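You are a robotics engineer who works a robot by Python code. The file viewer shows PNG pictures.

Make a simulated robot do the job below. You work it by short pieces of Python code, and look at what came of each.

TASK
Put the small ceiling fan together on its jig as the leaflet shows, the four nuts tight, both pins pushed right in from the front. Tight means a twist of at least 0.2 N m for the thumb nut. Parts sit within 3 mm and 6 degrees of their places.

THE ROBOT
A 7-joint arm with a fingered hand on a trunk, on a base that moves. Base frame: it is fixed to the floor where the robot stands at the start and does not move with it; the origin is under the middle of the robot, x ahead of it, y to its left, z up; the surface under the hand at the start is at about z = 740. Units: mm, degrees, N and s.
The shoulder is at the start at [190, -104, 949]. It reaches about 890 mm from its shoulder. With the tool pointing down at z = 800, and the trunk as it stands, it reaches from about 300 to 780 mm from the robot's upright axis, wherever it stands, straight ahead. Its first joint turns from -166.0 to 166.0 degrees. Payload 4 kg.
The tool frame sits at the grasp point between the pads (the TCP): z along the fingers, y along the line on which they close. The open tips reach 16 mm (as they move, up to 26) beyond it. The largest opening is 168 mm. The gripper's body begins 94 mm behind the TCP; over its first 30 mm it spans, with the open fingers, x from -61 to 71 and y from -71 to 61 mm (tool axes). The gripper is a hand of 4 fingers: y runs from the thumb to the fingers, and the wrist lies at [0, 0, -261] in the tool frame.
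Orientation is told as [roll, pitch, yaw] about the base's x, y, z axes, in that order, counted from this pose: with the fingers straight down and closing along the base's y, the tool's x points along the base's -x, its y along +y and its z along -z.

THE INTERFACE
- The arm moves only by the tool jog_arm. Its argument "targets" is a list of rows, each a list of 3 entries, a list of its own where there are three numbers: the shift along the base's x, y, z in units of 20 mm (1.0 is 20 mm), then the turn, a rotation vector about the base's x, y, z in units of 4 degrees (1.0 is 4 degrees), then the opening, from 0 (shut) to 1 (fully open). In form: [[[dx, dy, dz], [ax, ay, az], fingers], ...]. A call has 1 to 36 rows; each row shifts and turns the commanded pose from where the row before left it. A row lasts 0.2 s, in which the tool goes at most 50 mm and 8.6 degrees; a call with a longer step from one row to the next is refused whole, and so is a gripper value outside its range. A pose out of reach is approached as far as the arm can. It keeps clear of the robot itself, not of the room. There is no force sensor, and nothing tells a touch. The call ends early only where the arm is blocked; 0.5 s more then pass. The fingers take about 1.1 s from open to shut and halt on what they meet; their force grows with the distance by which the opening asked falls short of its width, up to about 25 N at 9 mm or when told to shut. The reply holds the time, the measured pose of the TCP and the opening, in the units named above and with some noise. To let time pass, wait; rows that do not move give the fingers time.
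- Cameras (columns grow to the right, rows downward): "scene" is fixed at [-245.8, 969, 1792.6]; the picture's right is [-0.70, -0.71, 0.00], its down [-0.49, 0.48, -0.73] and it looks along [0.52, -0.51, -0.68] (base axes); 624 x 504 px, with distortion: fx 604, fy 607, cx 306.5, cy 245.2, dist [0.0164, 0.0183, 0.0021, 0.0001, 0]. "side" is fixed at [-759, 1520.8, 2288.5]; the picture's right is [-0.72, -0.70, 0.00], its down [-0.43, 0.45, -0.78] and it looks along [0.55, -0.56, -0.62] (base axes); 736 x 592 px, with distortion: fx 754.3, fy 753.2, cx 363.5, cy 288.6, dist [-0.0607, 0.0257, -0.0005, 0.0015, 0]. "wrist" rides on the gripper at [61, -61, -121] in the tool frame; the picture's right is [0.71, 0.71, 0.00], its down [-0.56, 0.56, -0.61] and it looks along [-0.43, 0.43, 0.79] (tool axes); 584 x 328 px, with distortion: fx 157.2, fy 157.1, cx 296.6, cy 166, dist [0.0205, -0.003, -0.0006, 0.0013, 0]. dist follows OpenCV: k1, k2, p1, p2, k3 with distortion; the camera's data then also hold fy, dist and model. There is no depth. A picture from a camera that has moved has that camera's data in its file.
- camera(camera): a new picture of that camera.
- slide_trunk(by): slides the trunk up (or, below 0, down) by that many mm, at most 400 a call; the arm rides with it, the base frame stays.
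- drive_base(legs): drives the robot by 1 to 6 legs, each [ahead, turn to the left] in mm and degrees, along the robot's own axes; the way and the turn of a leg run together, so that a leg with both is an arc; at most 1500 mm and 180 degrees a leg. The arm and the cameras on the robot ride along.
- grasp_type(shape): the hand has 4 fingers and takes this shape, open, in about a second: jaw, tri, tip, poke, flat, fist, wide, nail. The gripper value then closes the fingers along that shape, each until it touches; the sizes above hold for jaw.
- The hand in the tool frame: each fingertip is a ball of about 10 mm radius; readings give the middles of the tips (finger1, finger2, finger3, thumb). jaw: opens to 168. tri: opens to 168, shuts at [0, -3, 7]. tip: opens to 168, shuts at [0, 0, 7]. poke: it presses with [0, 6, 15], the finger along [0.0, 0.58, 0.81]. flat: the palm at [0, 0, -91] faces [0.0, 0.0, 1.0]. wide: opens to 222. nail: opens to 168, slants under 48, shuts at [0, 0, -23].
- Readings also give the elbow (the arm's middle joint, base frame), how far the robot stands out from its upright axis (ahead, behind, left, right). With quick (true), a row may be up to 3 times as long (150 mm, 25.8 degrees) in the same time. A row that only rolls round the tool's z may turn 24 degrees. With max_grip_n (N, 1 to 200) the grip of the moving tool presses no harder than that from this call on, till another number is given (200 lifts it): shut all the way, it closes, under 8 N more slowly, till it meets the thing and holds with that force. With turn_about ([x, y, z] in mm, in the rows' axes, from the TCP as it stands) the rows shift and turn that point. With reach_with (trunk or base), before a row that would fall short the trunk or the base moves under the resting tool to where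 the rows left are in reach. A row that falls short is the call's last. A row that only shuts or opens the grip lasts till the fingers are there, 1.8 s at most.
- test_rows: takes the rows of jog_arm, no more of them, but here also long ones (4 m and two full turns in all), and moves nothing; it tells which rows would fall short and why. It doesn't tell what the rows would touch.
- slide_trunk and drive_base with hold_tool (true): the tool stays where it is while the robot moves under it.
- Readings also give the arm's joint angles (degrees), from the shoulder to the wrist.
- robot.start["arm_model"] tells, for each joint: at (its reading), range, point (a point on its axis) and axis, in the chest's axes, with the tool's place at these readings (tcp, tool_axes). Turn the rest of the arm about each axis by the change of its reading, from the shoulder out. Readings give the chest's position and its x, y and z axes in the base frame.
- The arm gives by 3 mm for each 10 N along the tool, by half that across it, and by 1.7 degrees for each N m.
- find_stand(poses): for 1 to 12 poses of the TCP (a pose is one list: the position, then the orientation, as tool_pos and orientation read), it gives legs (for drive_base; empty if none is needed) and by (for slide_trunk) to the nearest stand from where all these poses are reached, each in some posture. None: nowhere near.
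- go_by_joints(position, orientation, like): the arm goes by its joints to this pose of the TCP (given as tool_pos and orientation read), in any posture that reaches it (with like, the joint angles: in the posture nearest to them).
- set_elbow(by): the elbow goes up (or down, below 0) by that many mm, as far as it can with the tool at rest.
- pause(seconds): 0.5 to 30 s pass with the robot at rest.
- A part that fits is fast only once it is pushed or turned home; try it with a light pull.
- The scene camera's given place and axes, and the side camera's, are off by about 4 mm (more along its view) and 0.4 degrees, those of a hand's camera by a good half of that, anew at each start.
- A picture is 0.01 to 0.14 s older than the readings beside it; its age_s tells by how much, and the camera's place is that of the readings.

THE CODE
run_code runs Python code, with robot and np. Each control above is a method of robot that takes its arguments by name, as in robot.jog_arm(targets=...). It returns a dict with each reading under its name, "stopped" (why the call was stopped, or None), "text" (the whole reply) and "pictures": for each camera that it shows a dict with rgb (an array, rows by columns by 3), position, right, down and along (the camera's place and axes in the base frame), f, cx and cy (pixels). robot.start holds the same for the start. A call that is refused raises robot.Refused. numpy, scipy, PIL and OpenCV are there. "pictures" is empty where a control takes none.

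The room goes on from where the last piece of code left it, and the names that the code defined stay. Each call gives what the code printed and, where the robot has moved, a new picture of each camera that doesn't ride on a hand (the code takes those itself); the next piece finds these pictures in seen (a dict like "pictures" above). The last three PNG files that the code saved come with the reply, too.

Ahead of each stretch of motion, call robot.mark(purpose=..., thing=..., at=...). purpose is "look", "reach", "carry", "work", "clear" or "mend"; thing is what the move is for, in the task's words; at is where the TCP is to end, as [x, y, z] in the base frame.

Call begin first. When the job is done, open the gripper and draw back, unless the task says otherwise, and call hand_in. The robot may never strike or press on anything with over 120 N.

Request:
begin()

```text
The code runs in /workdir/runs/start0.
time_s: 0.0
tool_pos: [507.6, -161.7, 1065.2]
orientation: [0.0, 0.0, 0.0]
grip_width: 168.0
shape: jaw
fingertips: [[93.2, 0.1, 6.9], [0.8, 94.1, 6.7], [-92.4, -0.3, 7.5], [-0.5, -93.4, 6.5]]
joint angles: [38.6, -21.8, 1.5, 88.5, -28.2, 90.0, -78.6]
elbow: [230.3, -116.5, 1292.0]
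trunk travel left (down, up): [-513.0, 77.0]
robot x, y, heading: [3.9, 4.4, -0.2]
stands out: [612.0, 255.0, 267.0, 267.0]
chest position: [1.0, 0.2, 1028.7]
chest axes: [[1.0, 0.0, 0.0], [0.0, 1.0, 0.0], [0.0, 0.0, 1.0]]
at 0 s; pictures: scene, side
```

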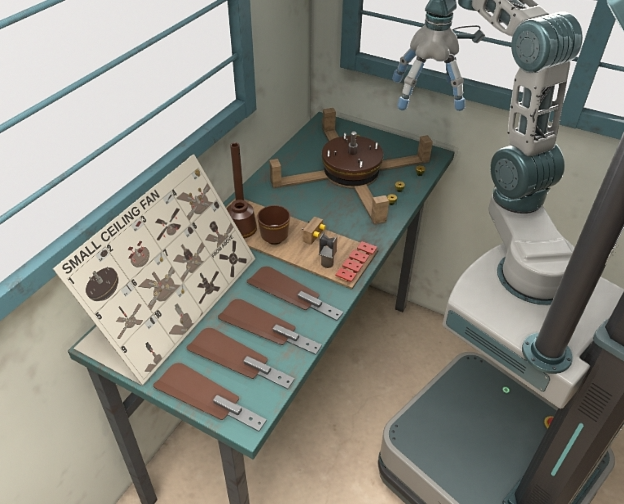

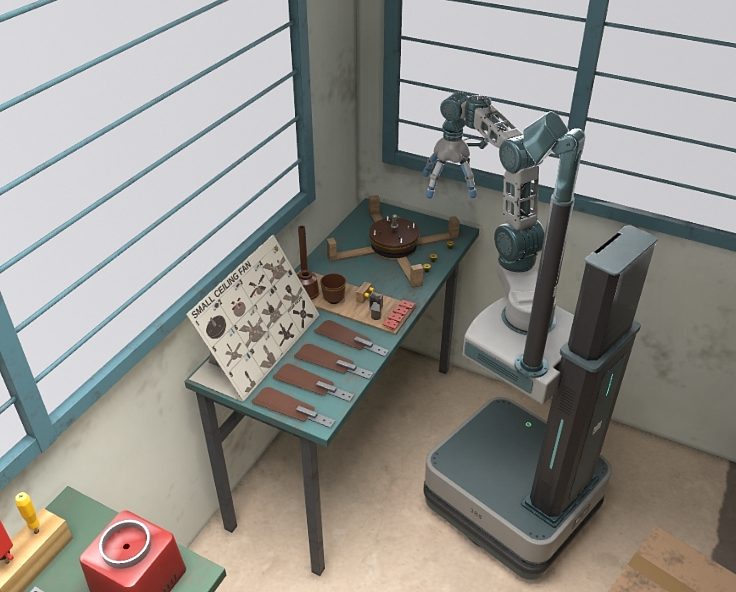

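```python
from PIL import Image
import cv2, json
print(robot.start.keys())
print(robot.start['arm_model'])
print(robot.start['text'])
def save(img,name,box=None,s=1):
    a=img['rgb'] if isinstance(img,dict) else img
    if box: a=a[box[1]:box[3],box[0]:box[2]]
    a=cv2.resize(np.ascontiguousarray(a),None,fx=s,fy=s,interpolation=cv2.INTER_CUBIC)
    Image.fromarray(a).save(name)
P=robot.start['pictures']
for k in P: print(k,{a:b for a,b in P[k].items() if a!='rgb'})
w=robot.camera(camera='wrist')
print(w['text'])
W0=w['pictures']['wrist']
print({a:b for a,b in W0.items() if a!='rgb'})
save(W0,'w0.png',s=2.5)
save(P['scene'],'leaf.png',(45,145,265,395),5)
save(P['scene'],'parts.png',(210,95,470,310),5)
```

```text
dict_keys(['stopped', 'text', 'time_s', 'tool_pos', 'orientation', 'grip_width', 'shape', 'fingertips', 'joint angles', 'elbow', 'trunk travel left (down, up)', 'robot x, y, heading', 'stands out', 'chest position', 'chest axes', 'pictures', 'arm_model'])
{'at': [38.58, -21.75, 1.5, 88.51, -28.22, 89.99, -78.6], 'range': [[-164.0, 164.0], [-135.0, 135.0], [-84.0, 118.0], [2.0, 147.0], [-84.0, 84.0], [-115.0, 115.0], [-172.0, 172.0]], 'point': [[60.0, 0.0, -159.7], [189.8, -103.5, -79.7], [189.8, -103.5, 0.1], [230.7, -115.9, 261.3], [433.2, -177.1, 297.2], [506.6, -162.3, 297.2], [506.6, -162.3, 227.2]], 'axis': [[0.0, 0.0, -1.0], [0.0, 0.0, -1.0], [0.2894, 0.9572, 0.0], [0.2894, 0.9572, 0.0], [-0.0001, 0.0, -1.0], [-0.1975, 0.9803, 0.0001], [0.0, 0.0001, -1.0]], 'slides': [False, False, False, False, False, False, False], 'tcp': [506.6, -162.3, 36.4], 'tool_axes': [[-1.0, 0.0001, 0.0], [0.0001, 1.0, 0.0001], [0.0, 0.0001, -1.0]]}
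time_s: 0.0
tool_pos: [507.6, -161.7, 1065.2]
orientation: [0.0, 0.0, 0.0]
grip_width: 168.0
shape: jaw
fingertips: [[93.2, 0.1, 6.9], [0.8, 94.1, 6.7], [-92.4, -0.3, 7.5], [-0.5, -93.4, 6.5]]
joint angles: [38.6, -21.8, 1.5, 88.5, -28.2, 90.0, -78.6]
elbow: [230.3, -116.5, 1292.0]
trunk travel left (down, up): [-513.0, 77.0]
robot x, y, heading: [3.9, 4.4, -0.2]
stands out: [612.0, 255.0, 267.0, 267.0]
chest position: [1.0, 0.2, 1028.7]
chest axes: [[1.0, 0.0, 0.0], [0.0, 1.0, 0.0], [0.0, 0.0, 1.0]]
scene {'position': array([-245.8,  969. , 1792.6]), 'right': array([-0.6996, -0.7145,  0.    ]), 'down': array([-0.4853,  0.4752, -0.7339]), 'along': array([ 0.5244, -0.5135, -0.6792]), 'f': 604.0, 'cx': 306.5, 'cy': 245.2, 'fy': 607.0, 'dist': array([0.0164, 0.0183, 0.0021, 0.0001, 0.    ]), 'model': 'radial', 'age_s': 0.118}
wrist {'position': array([ 445.9, -223. , 1187. ]), 'right': array([-7.061e-01,  7.082e-01,  3.000e-04]), 'down': array([0.5584, 0.5566, 0.615 ]), 'along': array([ 0.4354,  0.4345, -0.7885]), 'f': 157.2, 'cx': 296.6, 'cy': 166.0, 'fy': 157.1, 'dist': array([ 0.0205, -0.003 , -0.0006,  0.0013,  0.    ]), 'model': 'radial', 'age_s': 0.044}
side {'position': array([-759. , 1520.8, 2288.5]), 'right': array([-0.7173, -0.6968,  0.    ]), 'down': array([-0.4332,  0.446 , -0.7832]), 'along': array([ 0.5457, -0.5618, -0.6217]), 'f': 754.3, 'cx': 363.5, 'cy': 288.6, 'fy': 753.2, 'dist': array([-0.0607,  0.0257, -0.0005,  0.0015,  0.    ]), 'model': 'radial', 'age_s': 0.085}
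taken
{'position': array([ 445.9, -223. , 1187. ]), 'right': array([-7.061e-01,  7.082e-01,  3.000e-04]), 'down': array([0.5584, 0.5566, 0.615 ]), 'along': array([ 0.4354,  0.4345, -0.7885]), 'f': 157.2, 'cx': 296.6, 'cy': 166.0, 'fy': 157.1, 'dist': array([ 0.0205, -0.003 , -0.0006,  0.0013,  0.    ]), 'model': 'radial', 'age_s': 0.044}
at 0 s; pictures: w0.png, leaf.png, parts.png
```

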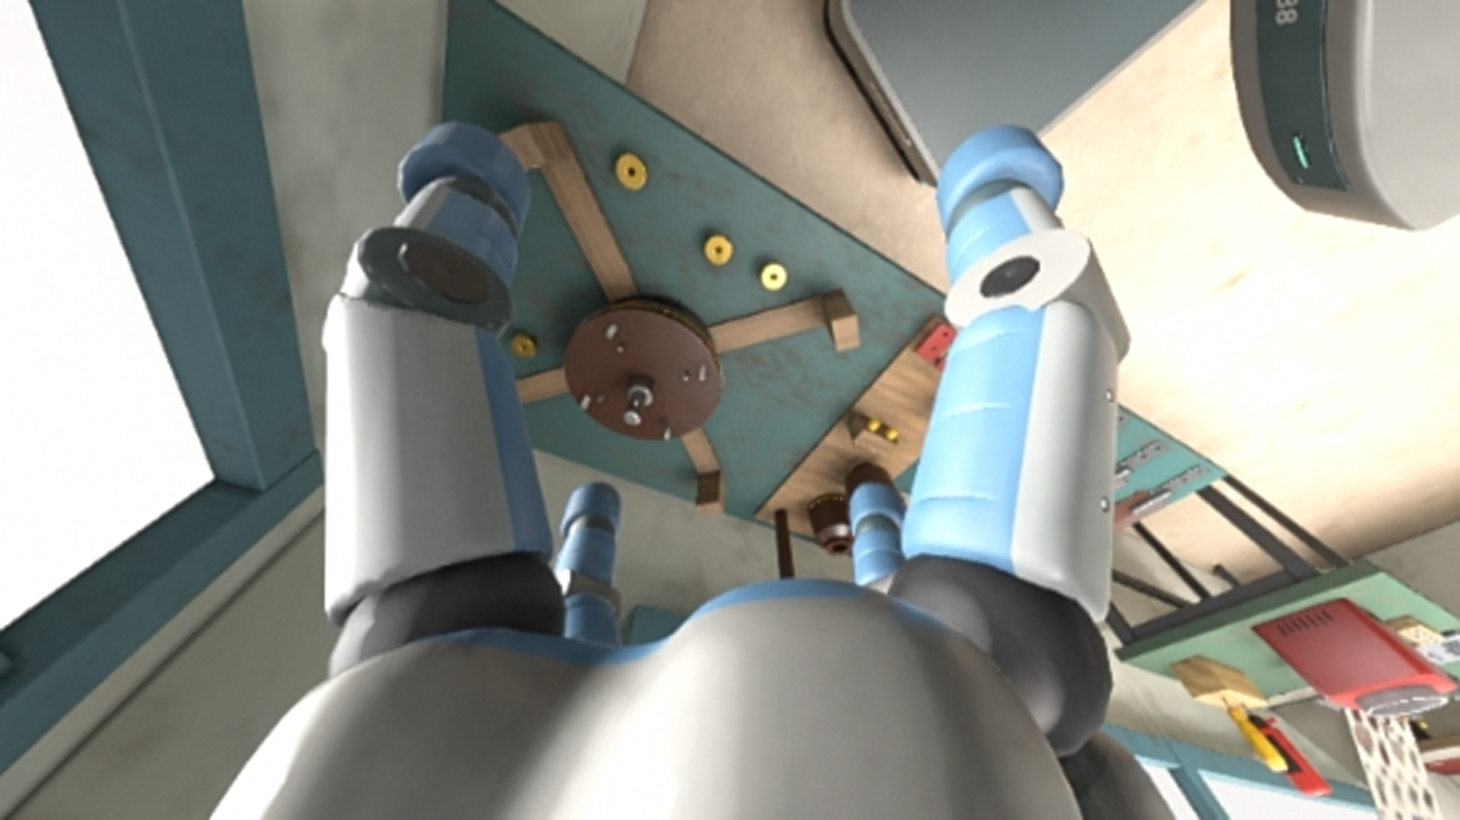

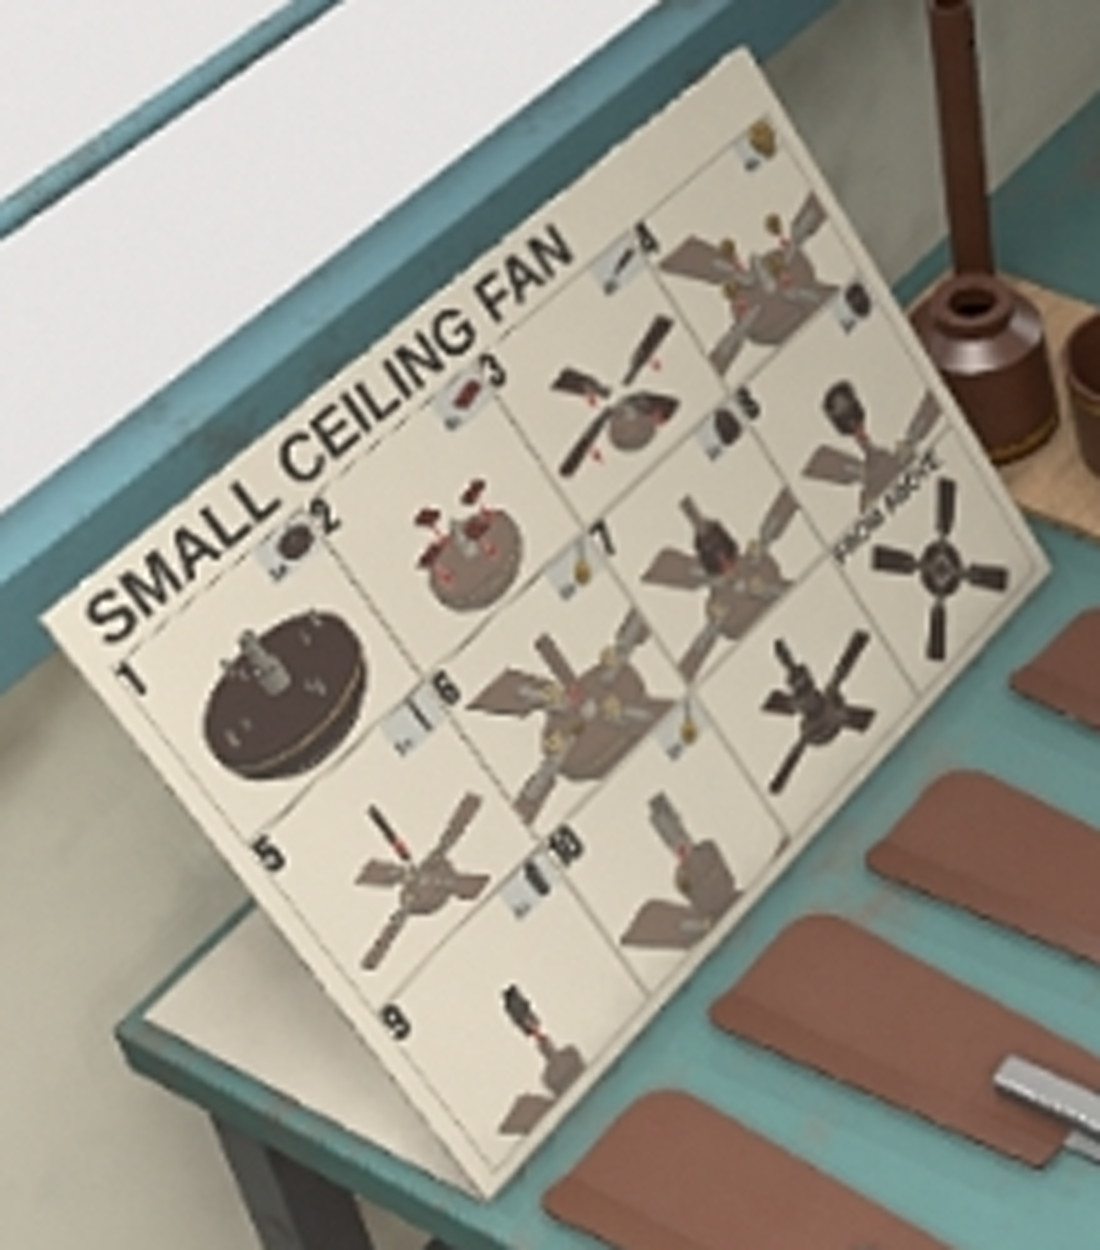

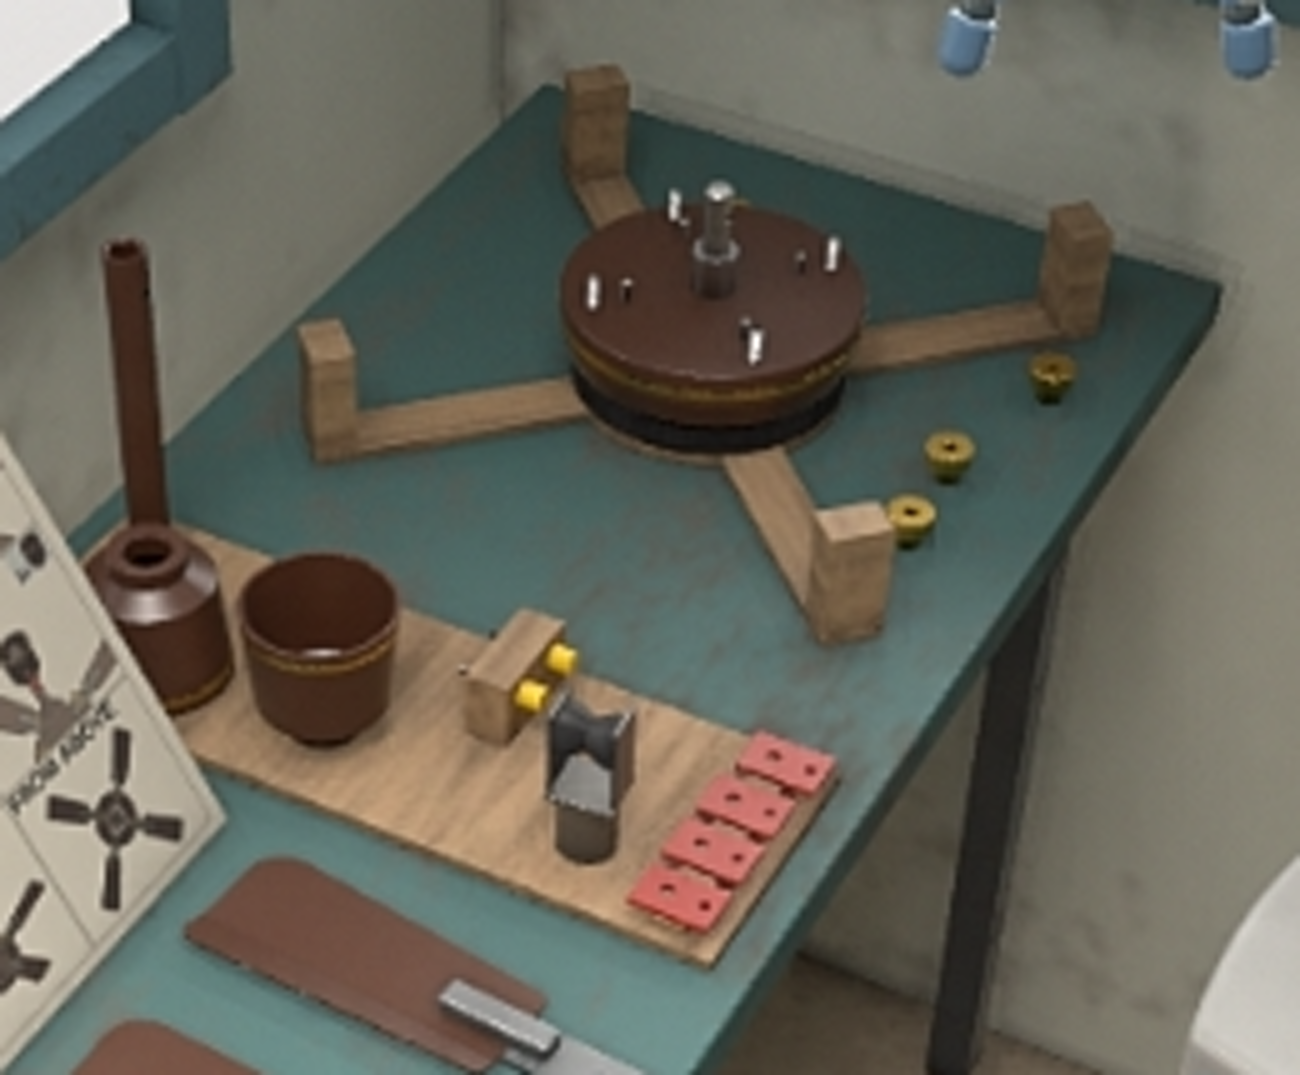

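```python
import time
def avg(cam,n=8):
    ims=[];
    for i in range(n):
        r=robot.camera(camera=cam)['pictures'][cam]; ims.append(r)
    o=dict(ims[-1]); o['f32']=np.mean([x['rgb'].astype(np.float32) for x in ims],0)
    o['rgb']=np.clip(o['f32']+.5,0,255).astype(np.uint8)
    for k in ['position','right','down','along']: o[k]=np.mean([x[k] for x in ims],0)
    return o
t=time.time()
S0=avg('scene',16); D0=avg('side',16); W0=avg('wrist',12)
print(time.time()-t)
src=np.float32([[45+40/5,145+620/5],[45+745/5,145+45/5],[45+1052/5,145+572/5],[45+487/5,145+1200/5]])-0.4
dst=np.float32([[0,0],[1600,0],[1600,1200],[0,1200]])
H=cv2.getPerspectiveTransform(src,dst)
a=cv2.warpPerspective(S0['f32'],H,(1600,1200),flags=cv2.INTER_LANCZOS4)
b=cv2.GaussianBlur(a,(0,0),7); a=np.clip(a+0.8*(a-b),0,255).astype(np.uint8)
Image.fromarray(a).save('leaf.png')
save(D0,'parts.png',(280,185,490,345),7)
print(robot.camera(camera='wrist').keys())
```

```text
17.67454767227173
dict_keys(['stopped', 'text', 'taken', 'pictures'])
at 0 s; pictures: leaf.png, parts.png
```

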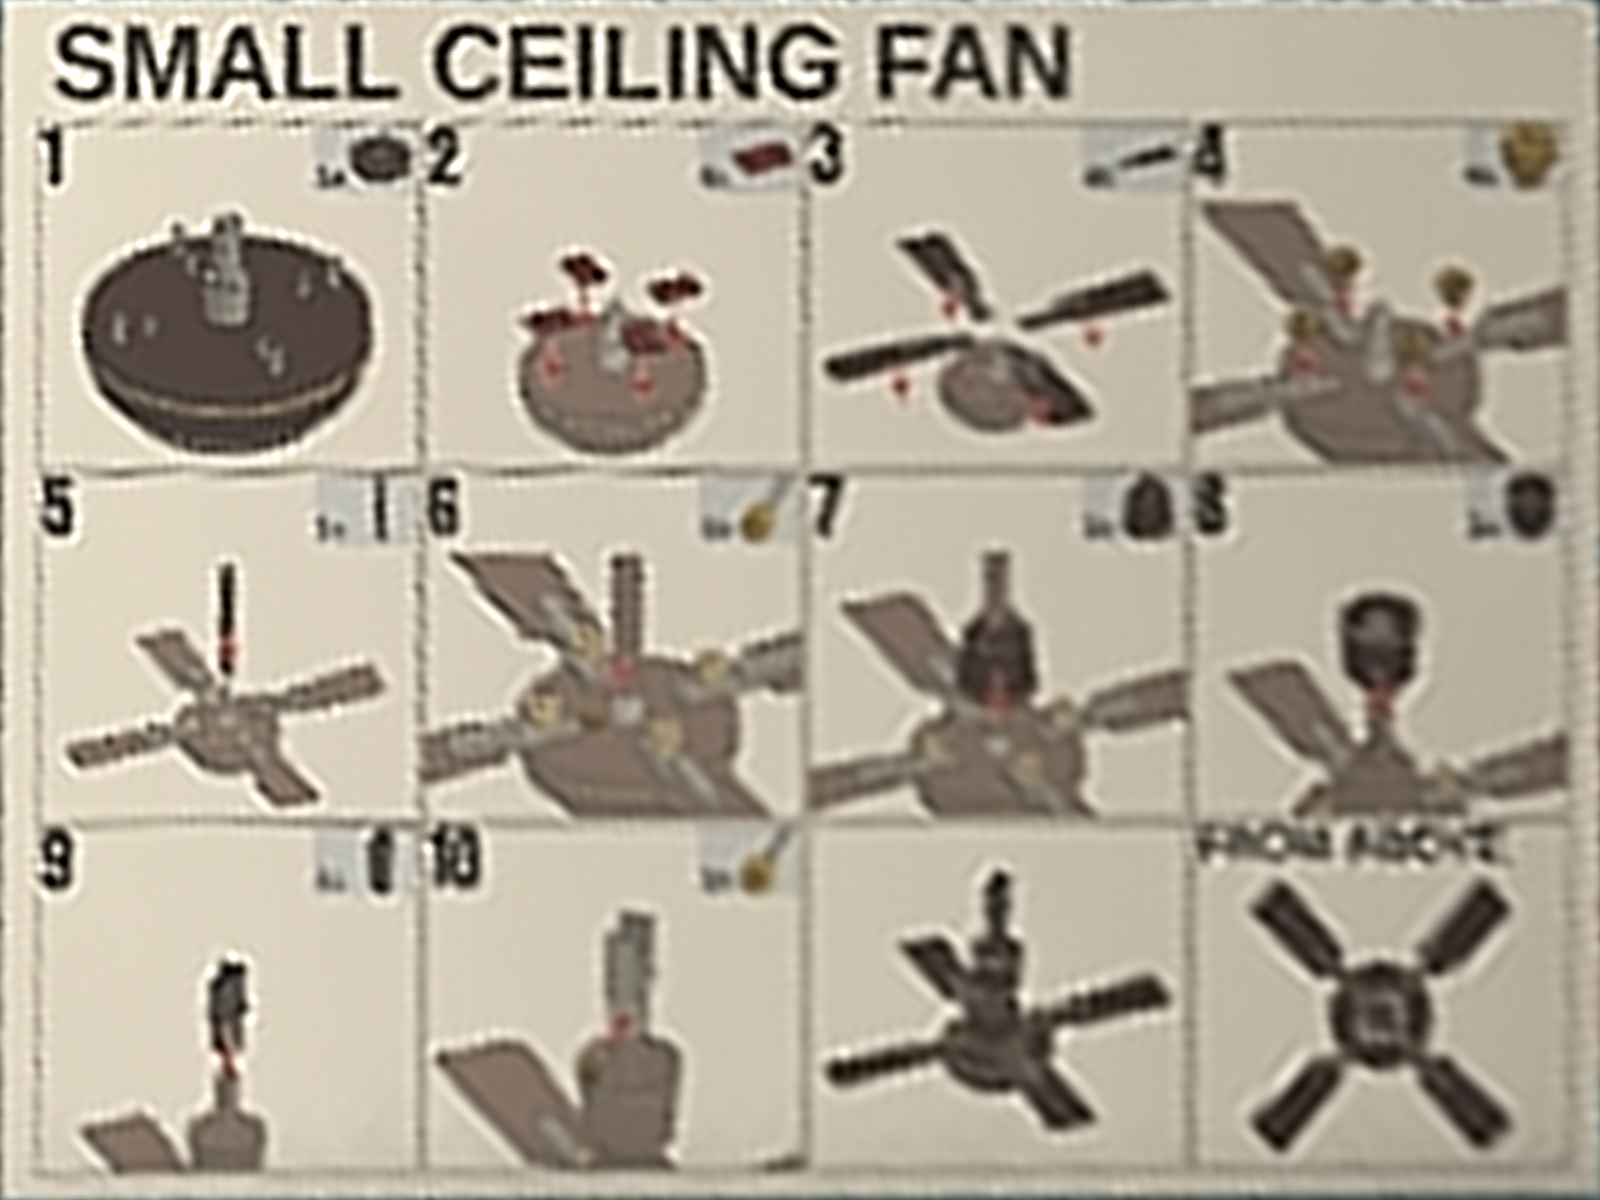

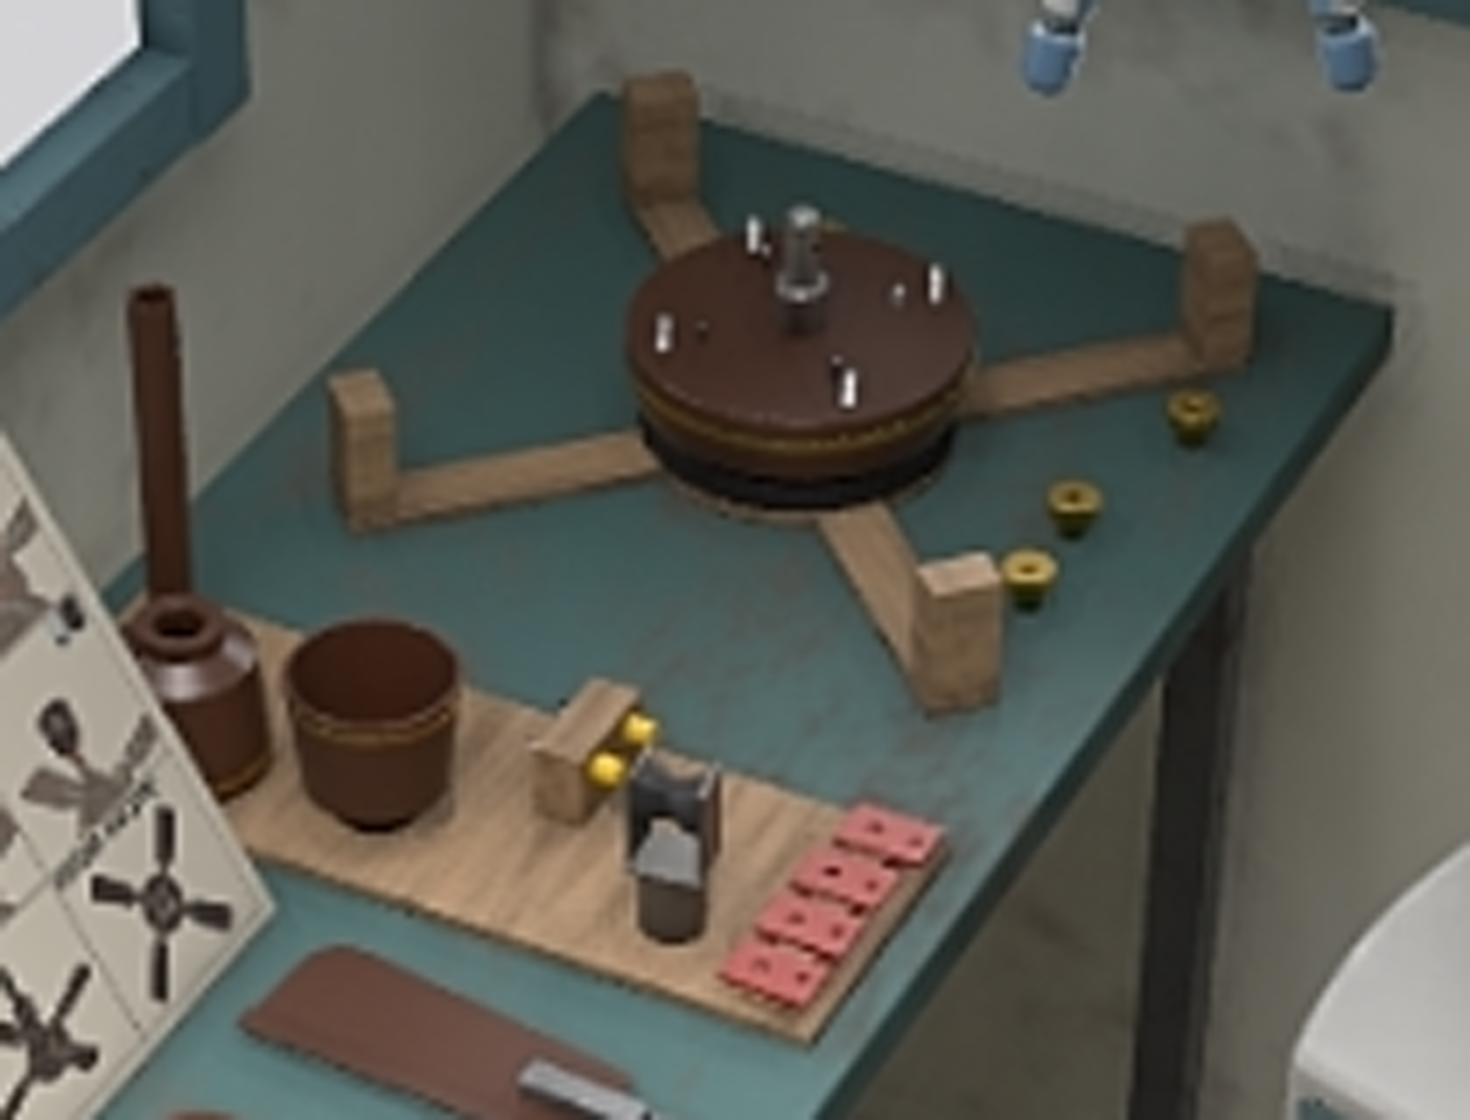

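```python
from scipy.spatial.transform import Rotation as Rot
from scipy.optimize import least_squares
np.set_printoptions(precision=2,suppress=True,linewidth=150)
def Rc(c):
    M=np.array([c['right'],c['down'],c['along']]); U,_,Vt=np.linalg.svd(M); return U@Vt
def Kc(c): return np.array([[c['f'],0,c['cx']],[0,c['fy'],c['cy']],[0,0,1.]])
def proj(c,X):
    X=np.asarray(X,float); sh=X.shape[:-1]
    Y=(X.reshape(-1,3)-c['position'])@Rc(c).T
    x=Y[:,0]/Y[:,2]; y=Y[:,1]/Y[:,2]; k1,k2,p1,p2,k3=c['dist']; r2=x*x+y*y
    d=1+k1*r2+k2*r2*r2+k3*r2**3
    u=x*d+2*p1*x*y+p2*(r2+2*x*x); v=y*d+p1*(r2+2*y*y)+2*p2*x*y
    o=np.stack([c['f']*u+c['cx'],c['fy']*v+c['cy']],1)
    o[(Y[:,2]<=0)|(r2>7)]=-1e4
    return o.reshape(sh+(2,))
def ray(c,uv):
    p=cv2.undistortPointsIter(np.array(uv,float).reshape(-1,1,2),Kc(c),np.array(c['dist']),None,None,(3,50,1e-9)).reshape(-1,2)
    d=np.c_[p,np.ones(len(p))]@Rc(c); d/=np.linalg.norm(d,axis=1)[:,None]
    return d[0] if np.ndim(uv)==1 else d
def onz(c,uv,z):
    d=ray(c,uv); t=(z-c['position'][2])/d[...,2]; return c['position']+d*t[...,None]
def tri(obs):
    A=np.zeros((3,3)); b=np.zeros(3)
    for c,uv in obs:
        d=ray(c,uv); M=np.eye(3)-np.outer(d,d); A+=M; b+=M@c['position']
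    X=np.linalg.solve(A,b)
    return X,[np.round(proj(c,X)-uv,2) for c,uv in obs]
def img32(c): return c['f32'] if 'f32' in c else c['rgb'].astype(np.float32)
def ortho(c,z,x0,x1,y0,y1,s=3,grid=20,gain=1,gam=1):
    # picture: up=+x, left=+y
    ys=np.arange(y1,y0,-1/s); xs=np.arange(x1,x0,-1/s)
    Y,X=np.meshgrid(ys,xs); uv=proj(c,np.stack([X,Y,np.full_like(X,z)],-1)).astype(np.float32)
    a=cv2.remap(img32(c),uv[...,0],uv[...,1],cv2.INTER_CUBIC)
    a=np.clip(255*(np.clip(a*gain,0,255)/255)**gam,0,255).astype(np.uint8).copy()
    if grid:
        o=a.copy()
        for x in np.arange(np.ceil(x0/grid)*grid,x1,grid):
            r=int(round((x1-x)*s)); cv2.line(o,(0,r),(a.shape[1],r),(255,255,255),1); cv2.putText(a,str(int(x)),(0,r-2),0,.4,(255,255,0),1);cv2.putText(o,str(int(x)),(0,r-2),0,.4,(255,255,0),1)
        for y in np.arange(np.ceil(y0/grid)*grid,y1,grid):
            r=int(round((y1-y)*s)); cv2.line(o,(r,0),(r,a.shape[0]),(255,255,255),1); cv2.putText(a,str(int(y)),(r+2,12),0,.4,(255,255,0),1);cv2.putText(o,str(int(y)),(r+2,12),0,.4,(255,255,0),1)
        a=cv2.addWeighted(a,.75,o,.25,0)
    return a
def zoom(c,box,s=8,name=None,pts=None,gam=1,tick=10,lines=None):
    x0,y0,x1,y1=box
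    U,V=np.meshgrid(x0+np.arange((x1-x0)*s)/s,y0+np.arange((y1-y0)*s)/s)
    a=cv2.remap(img32(c),U.astype(np.float32),V.astype(np.float32),cv2.INTER_CUBIC)
    a=(255*(np.clip(a,0,255)/255)**gam).astype(np.uint8).copy()
    if tick:
        for u in range(int(np.ceil(x0/tick)*tick),int(x1),tick):
            r=int((u-x0)*s); cv2.line(a,(r,0),(r,8),(255,255,0),1); cv2.putText(a,str(u),(r+2,18),0,.4,(255,255,0),1)
        for v in range(int(np.ceil(y0/tick)*tick),int(y1),tick):
            r=int((v-y0)*s); cv2.line(a,(0,r),(8,r),(255,255,0),1); cv2.putText(a,str(v),(10,r+4),0,.4,(255,255,0),1)
    if pts is not None:
        for p in proj(c,np.array(pts,float).reshape(-1,3)):
            q=((p-[x0,y0])*s).round().astype(int); cv2.drawMarker(a,(int(q[0]),int(q[1])),(0,255,0),cv2.MARKER_CROSS,9,1)
    if lines is not None:
        for L in lines:
            q=((proj(c,np.array(L,float))-[x0,y0])*s*16).round().astype(np.int32)
            cv2.polylines(a,[q],False,(0,255,0),1,cv2.LINE_AA,4)
    if name: Image.fromarray(a).save(name)
    return a
def sv(a,n): Image.fromarray(a).save(n)
sv(ortho(S0,740,300,900,-500,750,1.3,50),'o1.png')
zoom(S0,(300,100,440,230),10,'z1.png',gam=.8)
zoom(W0,(180,35,400,235),7,'z2.png',gam=.8)
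```

```text
at 0 s; pictures: o1.png, z1.png, z2.png
```

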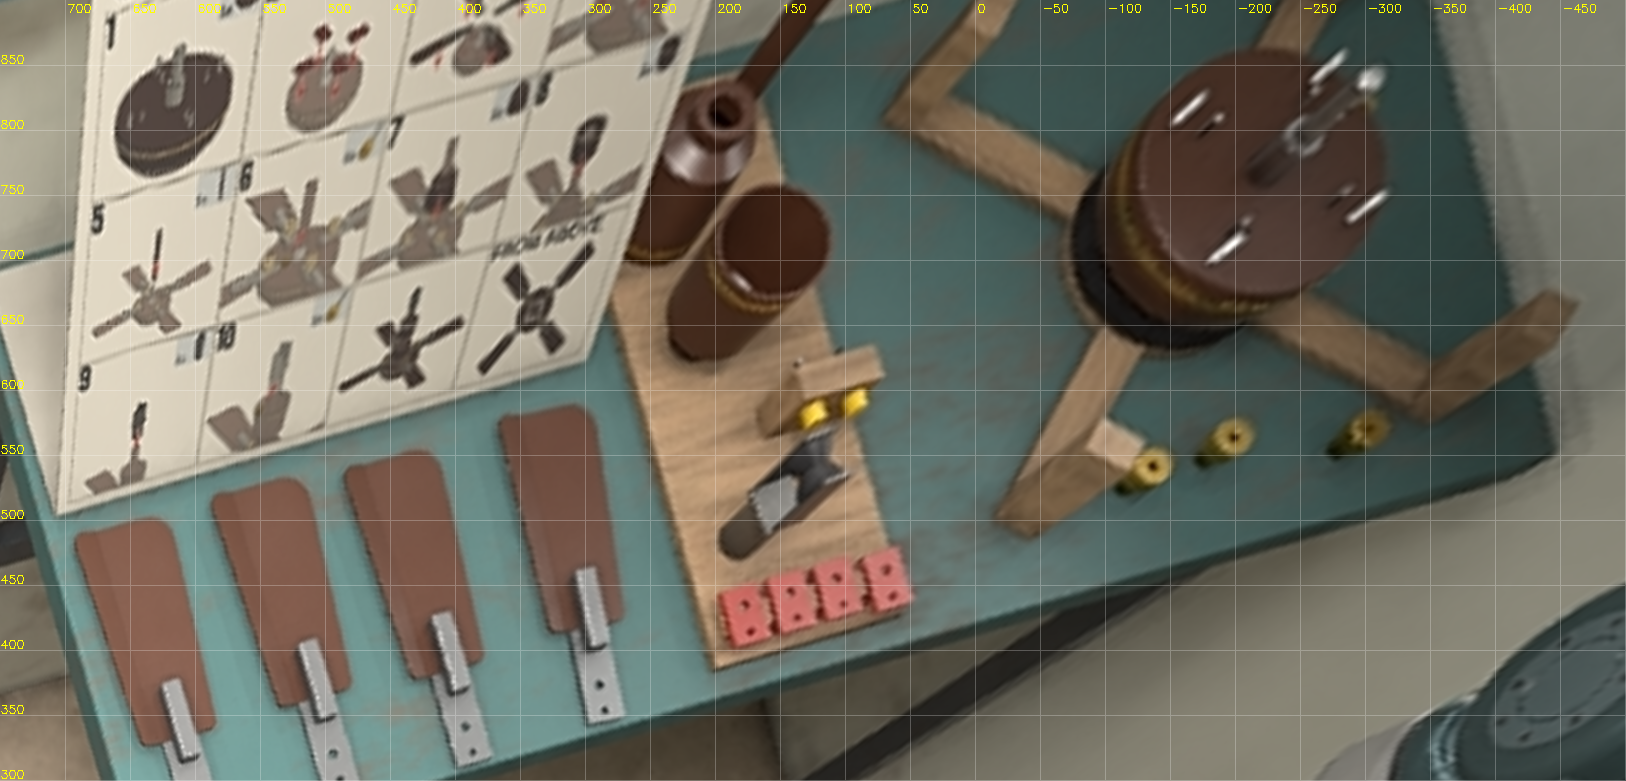

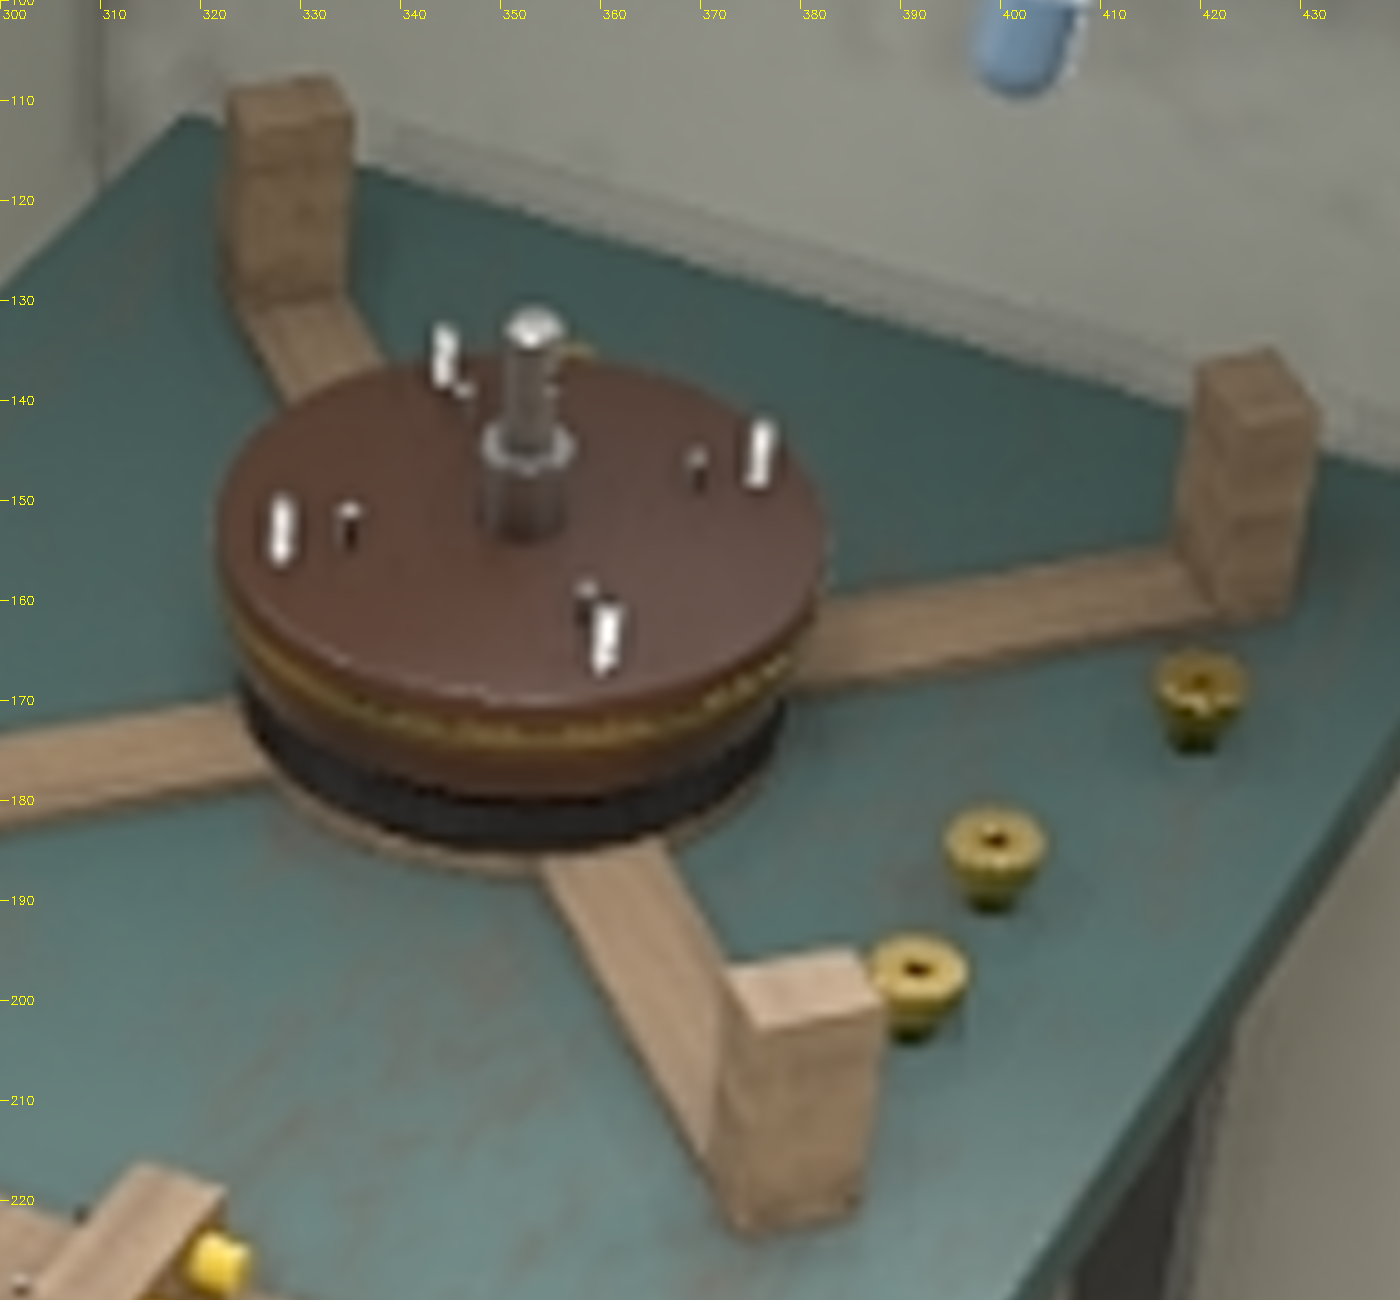

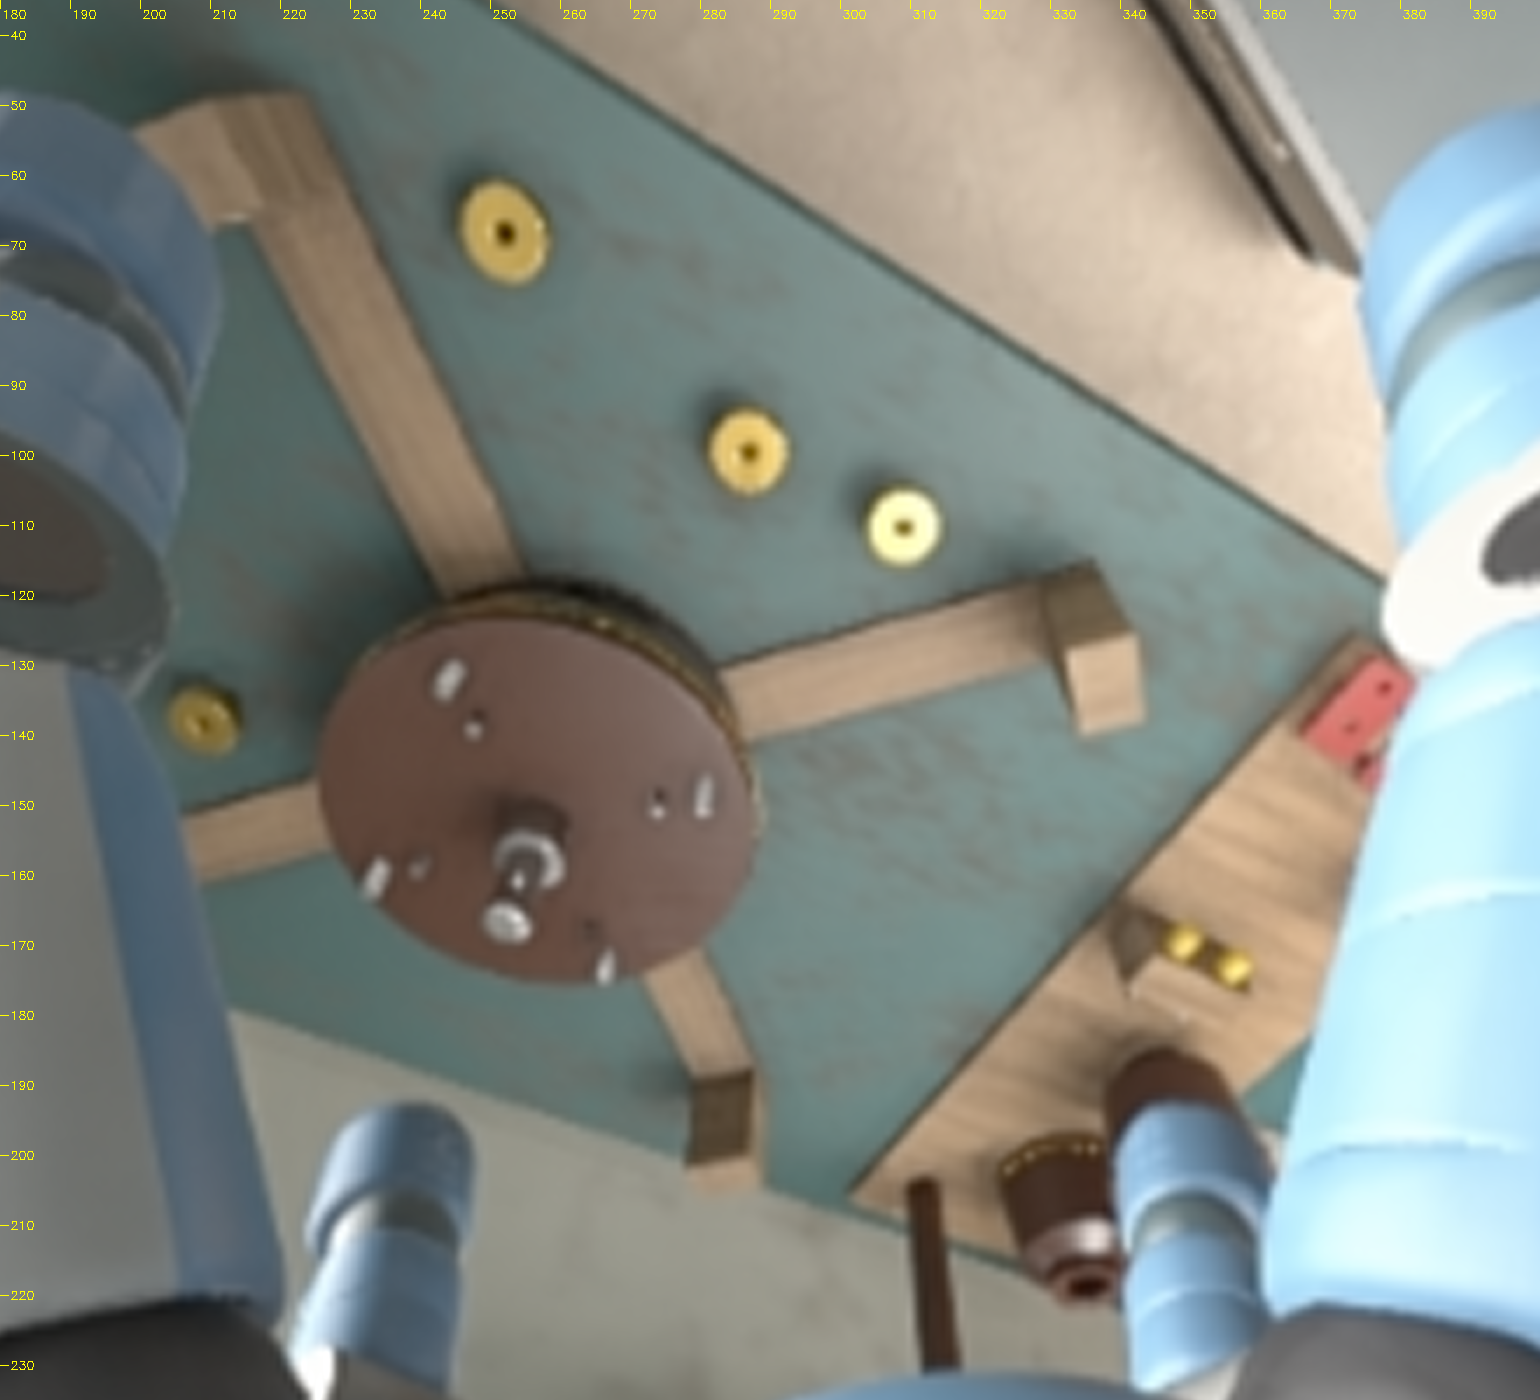

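```python
F={
'nutA':[(420,168.5),(252.2,68.4)],
'nutB':[(399.5,184.1),(287,99.6)],
'nutC':[(391.7,197),(309.1,110.3)],
'shaftTop':[(353.4,132.6),(252.3,166.6)],
'collar':[(352.8,144.5),(255.5,158.3)],
'studFRtop':[(376.5,142.8),(243.4,133.6)],
'studFLtop':[(360.9,161.3),(280.3,150.6)],
'studBLtop':[(328.2,150.5),(266.3,174.5)],
'studBRtop':[(344.4,133.2),(232.7,162)],
'dFR':[(369.7,145.8),(247.7,139.1)],
'dFL':[(358.8,158.9),(273.9,150.7)],
'dBL':[(334.9,151.1),(264,169.3)],
'dBR':[(346.3,139),(239.5,159.3)],
'postFL1':[(372.5,197),(333.9,140.3)],
'postFL2':[(385,195),(332,128)],
'postFL3':[(388.5,200.5),(342.3,125.5)],
'postFL4':[(376,203),(343.5,138)],
'pin1':[(322,226.3),(349.2,169.7)],
}
for k,(a,b) in F.items():
    X,e=tri([(S0,a),(W0,b)]); print(k,X,e)
zoom(S0,(280,205,390,300),12,'z1.png',gam=.8)
zoom(S0,(215,135,305,255),11,'z2.png',gam=.7)
zoom(S0,(145,255,355,440),7,'z3.png',gam=.8)
```

```text
nutA [ 546.8  -261.83  772.41] [array([-0.71, -0.26]), array([ 0.2 , -1.08])]
nutB [ 540.43 -161.71  772.96] [array([-0.59, -0.28]), array([ 0.24, -0.74])]
nutC [ 519.38 -102.59  771.97] [array([-0.61, -0.3 ]), array([ 0.27, -0.7 ])]
shaftTop [ 691.96 -131.34  883.32] [array([0.04, 0.05]), array([-0.03,  0.06])]
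collar [ 691.83 -130.67  845.83] [array([-0.19, -0.23]), array([ 0.15, -0.28])]
studFRtop [ 657.08 -192.57  839.4 ] [array([-0.26, -0.25]), array([ 0.18, -0.39])]
studFLtop [631.48 -97.06 836.2 ] [array([-0.48, -0.46]), array([ 0.3 , -0.63])]
studBLtop [727.27 -69.91 835.56] [array([0.23, 0.31]), array([-0.18,  0.33])]
studBRtop [ 754.32 -165.07  837.71] [array([0.15, 0.21]), array([-0.14,  0.24])]
dFR [ 667.07 -175.8   832.2 ] [array([-0.19, -0.19]), array([ 0.13, -0.28])]
dFL [ 647.06 -106.87  831.19] [array([-0.32, -0.32]), array([ 0.2 , -0.42])]
dBL [717.52 -85.99 831.85] [array([-0.03, -0.04]), array([ 0.02, -0.04])]
dBR [ 738.18 -155.63  830.45] [array([0.  , 0.01]), array([-0.  ,  0.01])]
postFL1 [516.69 -14.38 822.43] [array([-0.66, -0.42]), array([ 0.35, -0.72])]
postFL2 [499.82 -44.71 821.49] [array([-0.59, -0.32]), array([ 0.31, -0.67])]
postFL3 [478.09 -32.62 822.41] [array([-0.62, -0.31]), array([ 0.34, -0.7 ])]
postFL4 [494.97  -2.36 822.12] [array([-0.84, -0.49]), array([ 0.45, -0.91])]
pin1 [555.32 130.57 786.  ] [array([-0.31, -0.26]), array([ 0.14, -0.28])]
at 0 s; pictures: z1.png, z2.png, z3.png
```

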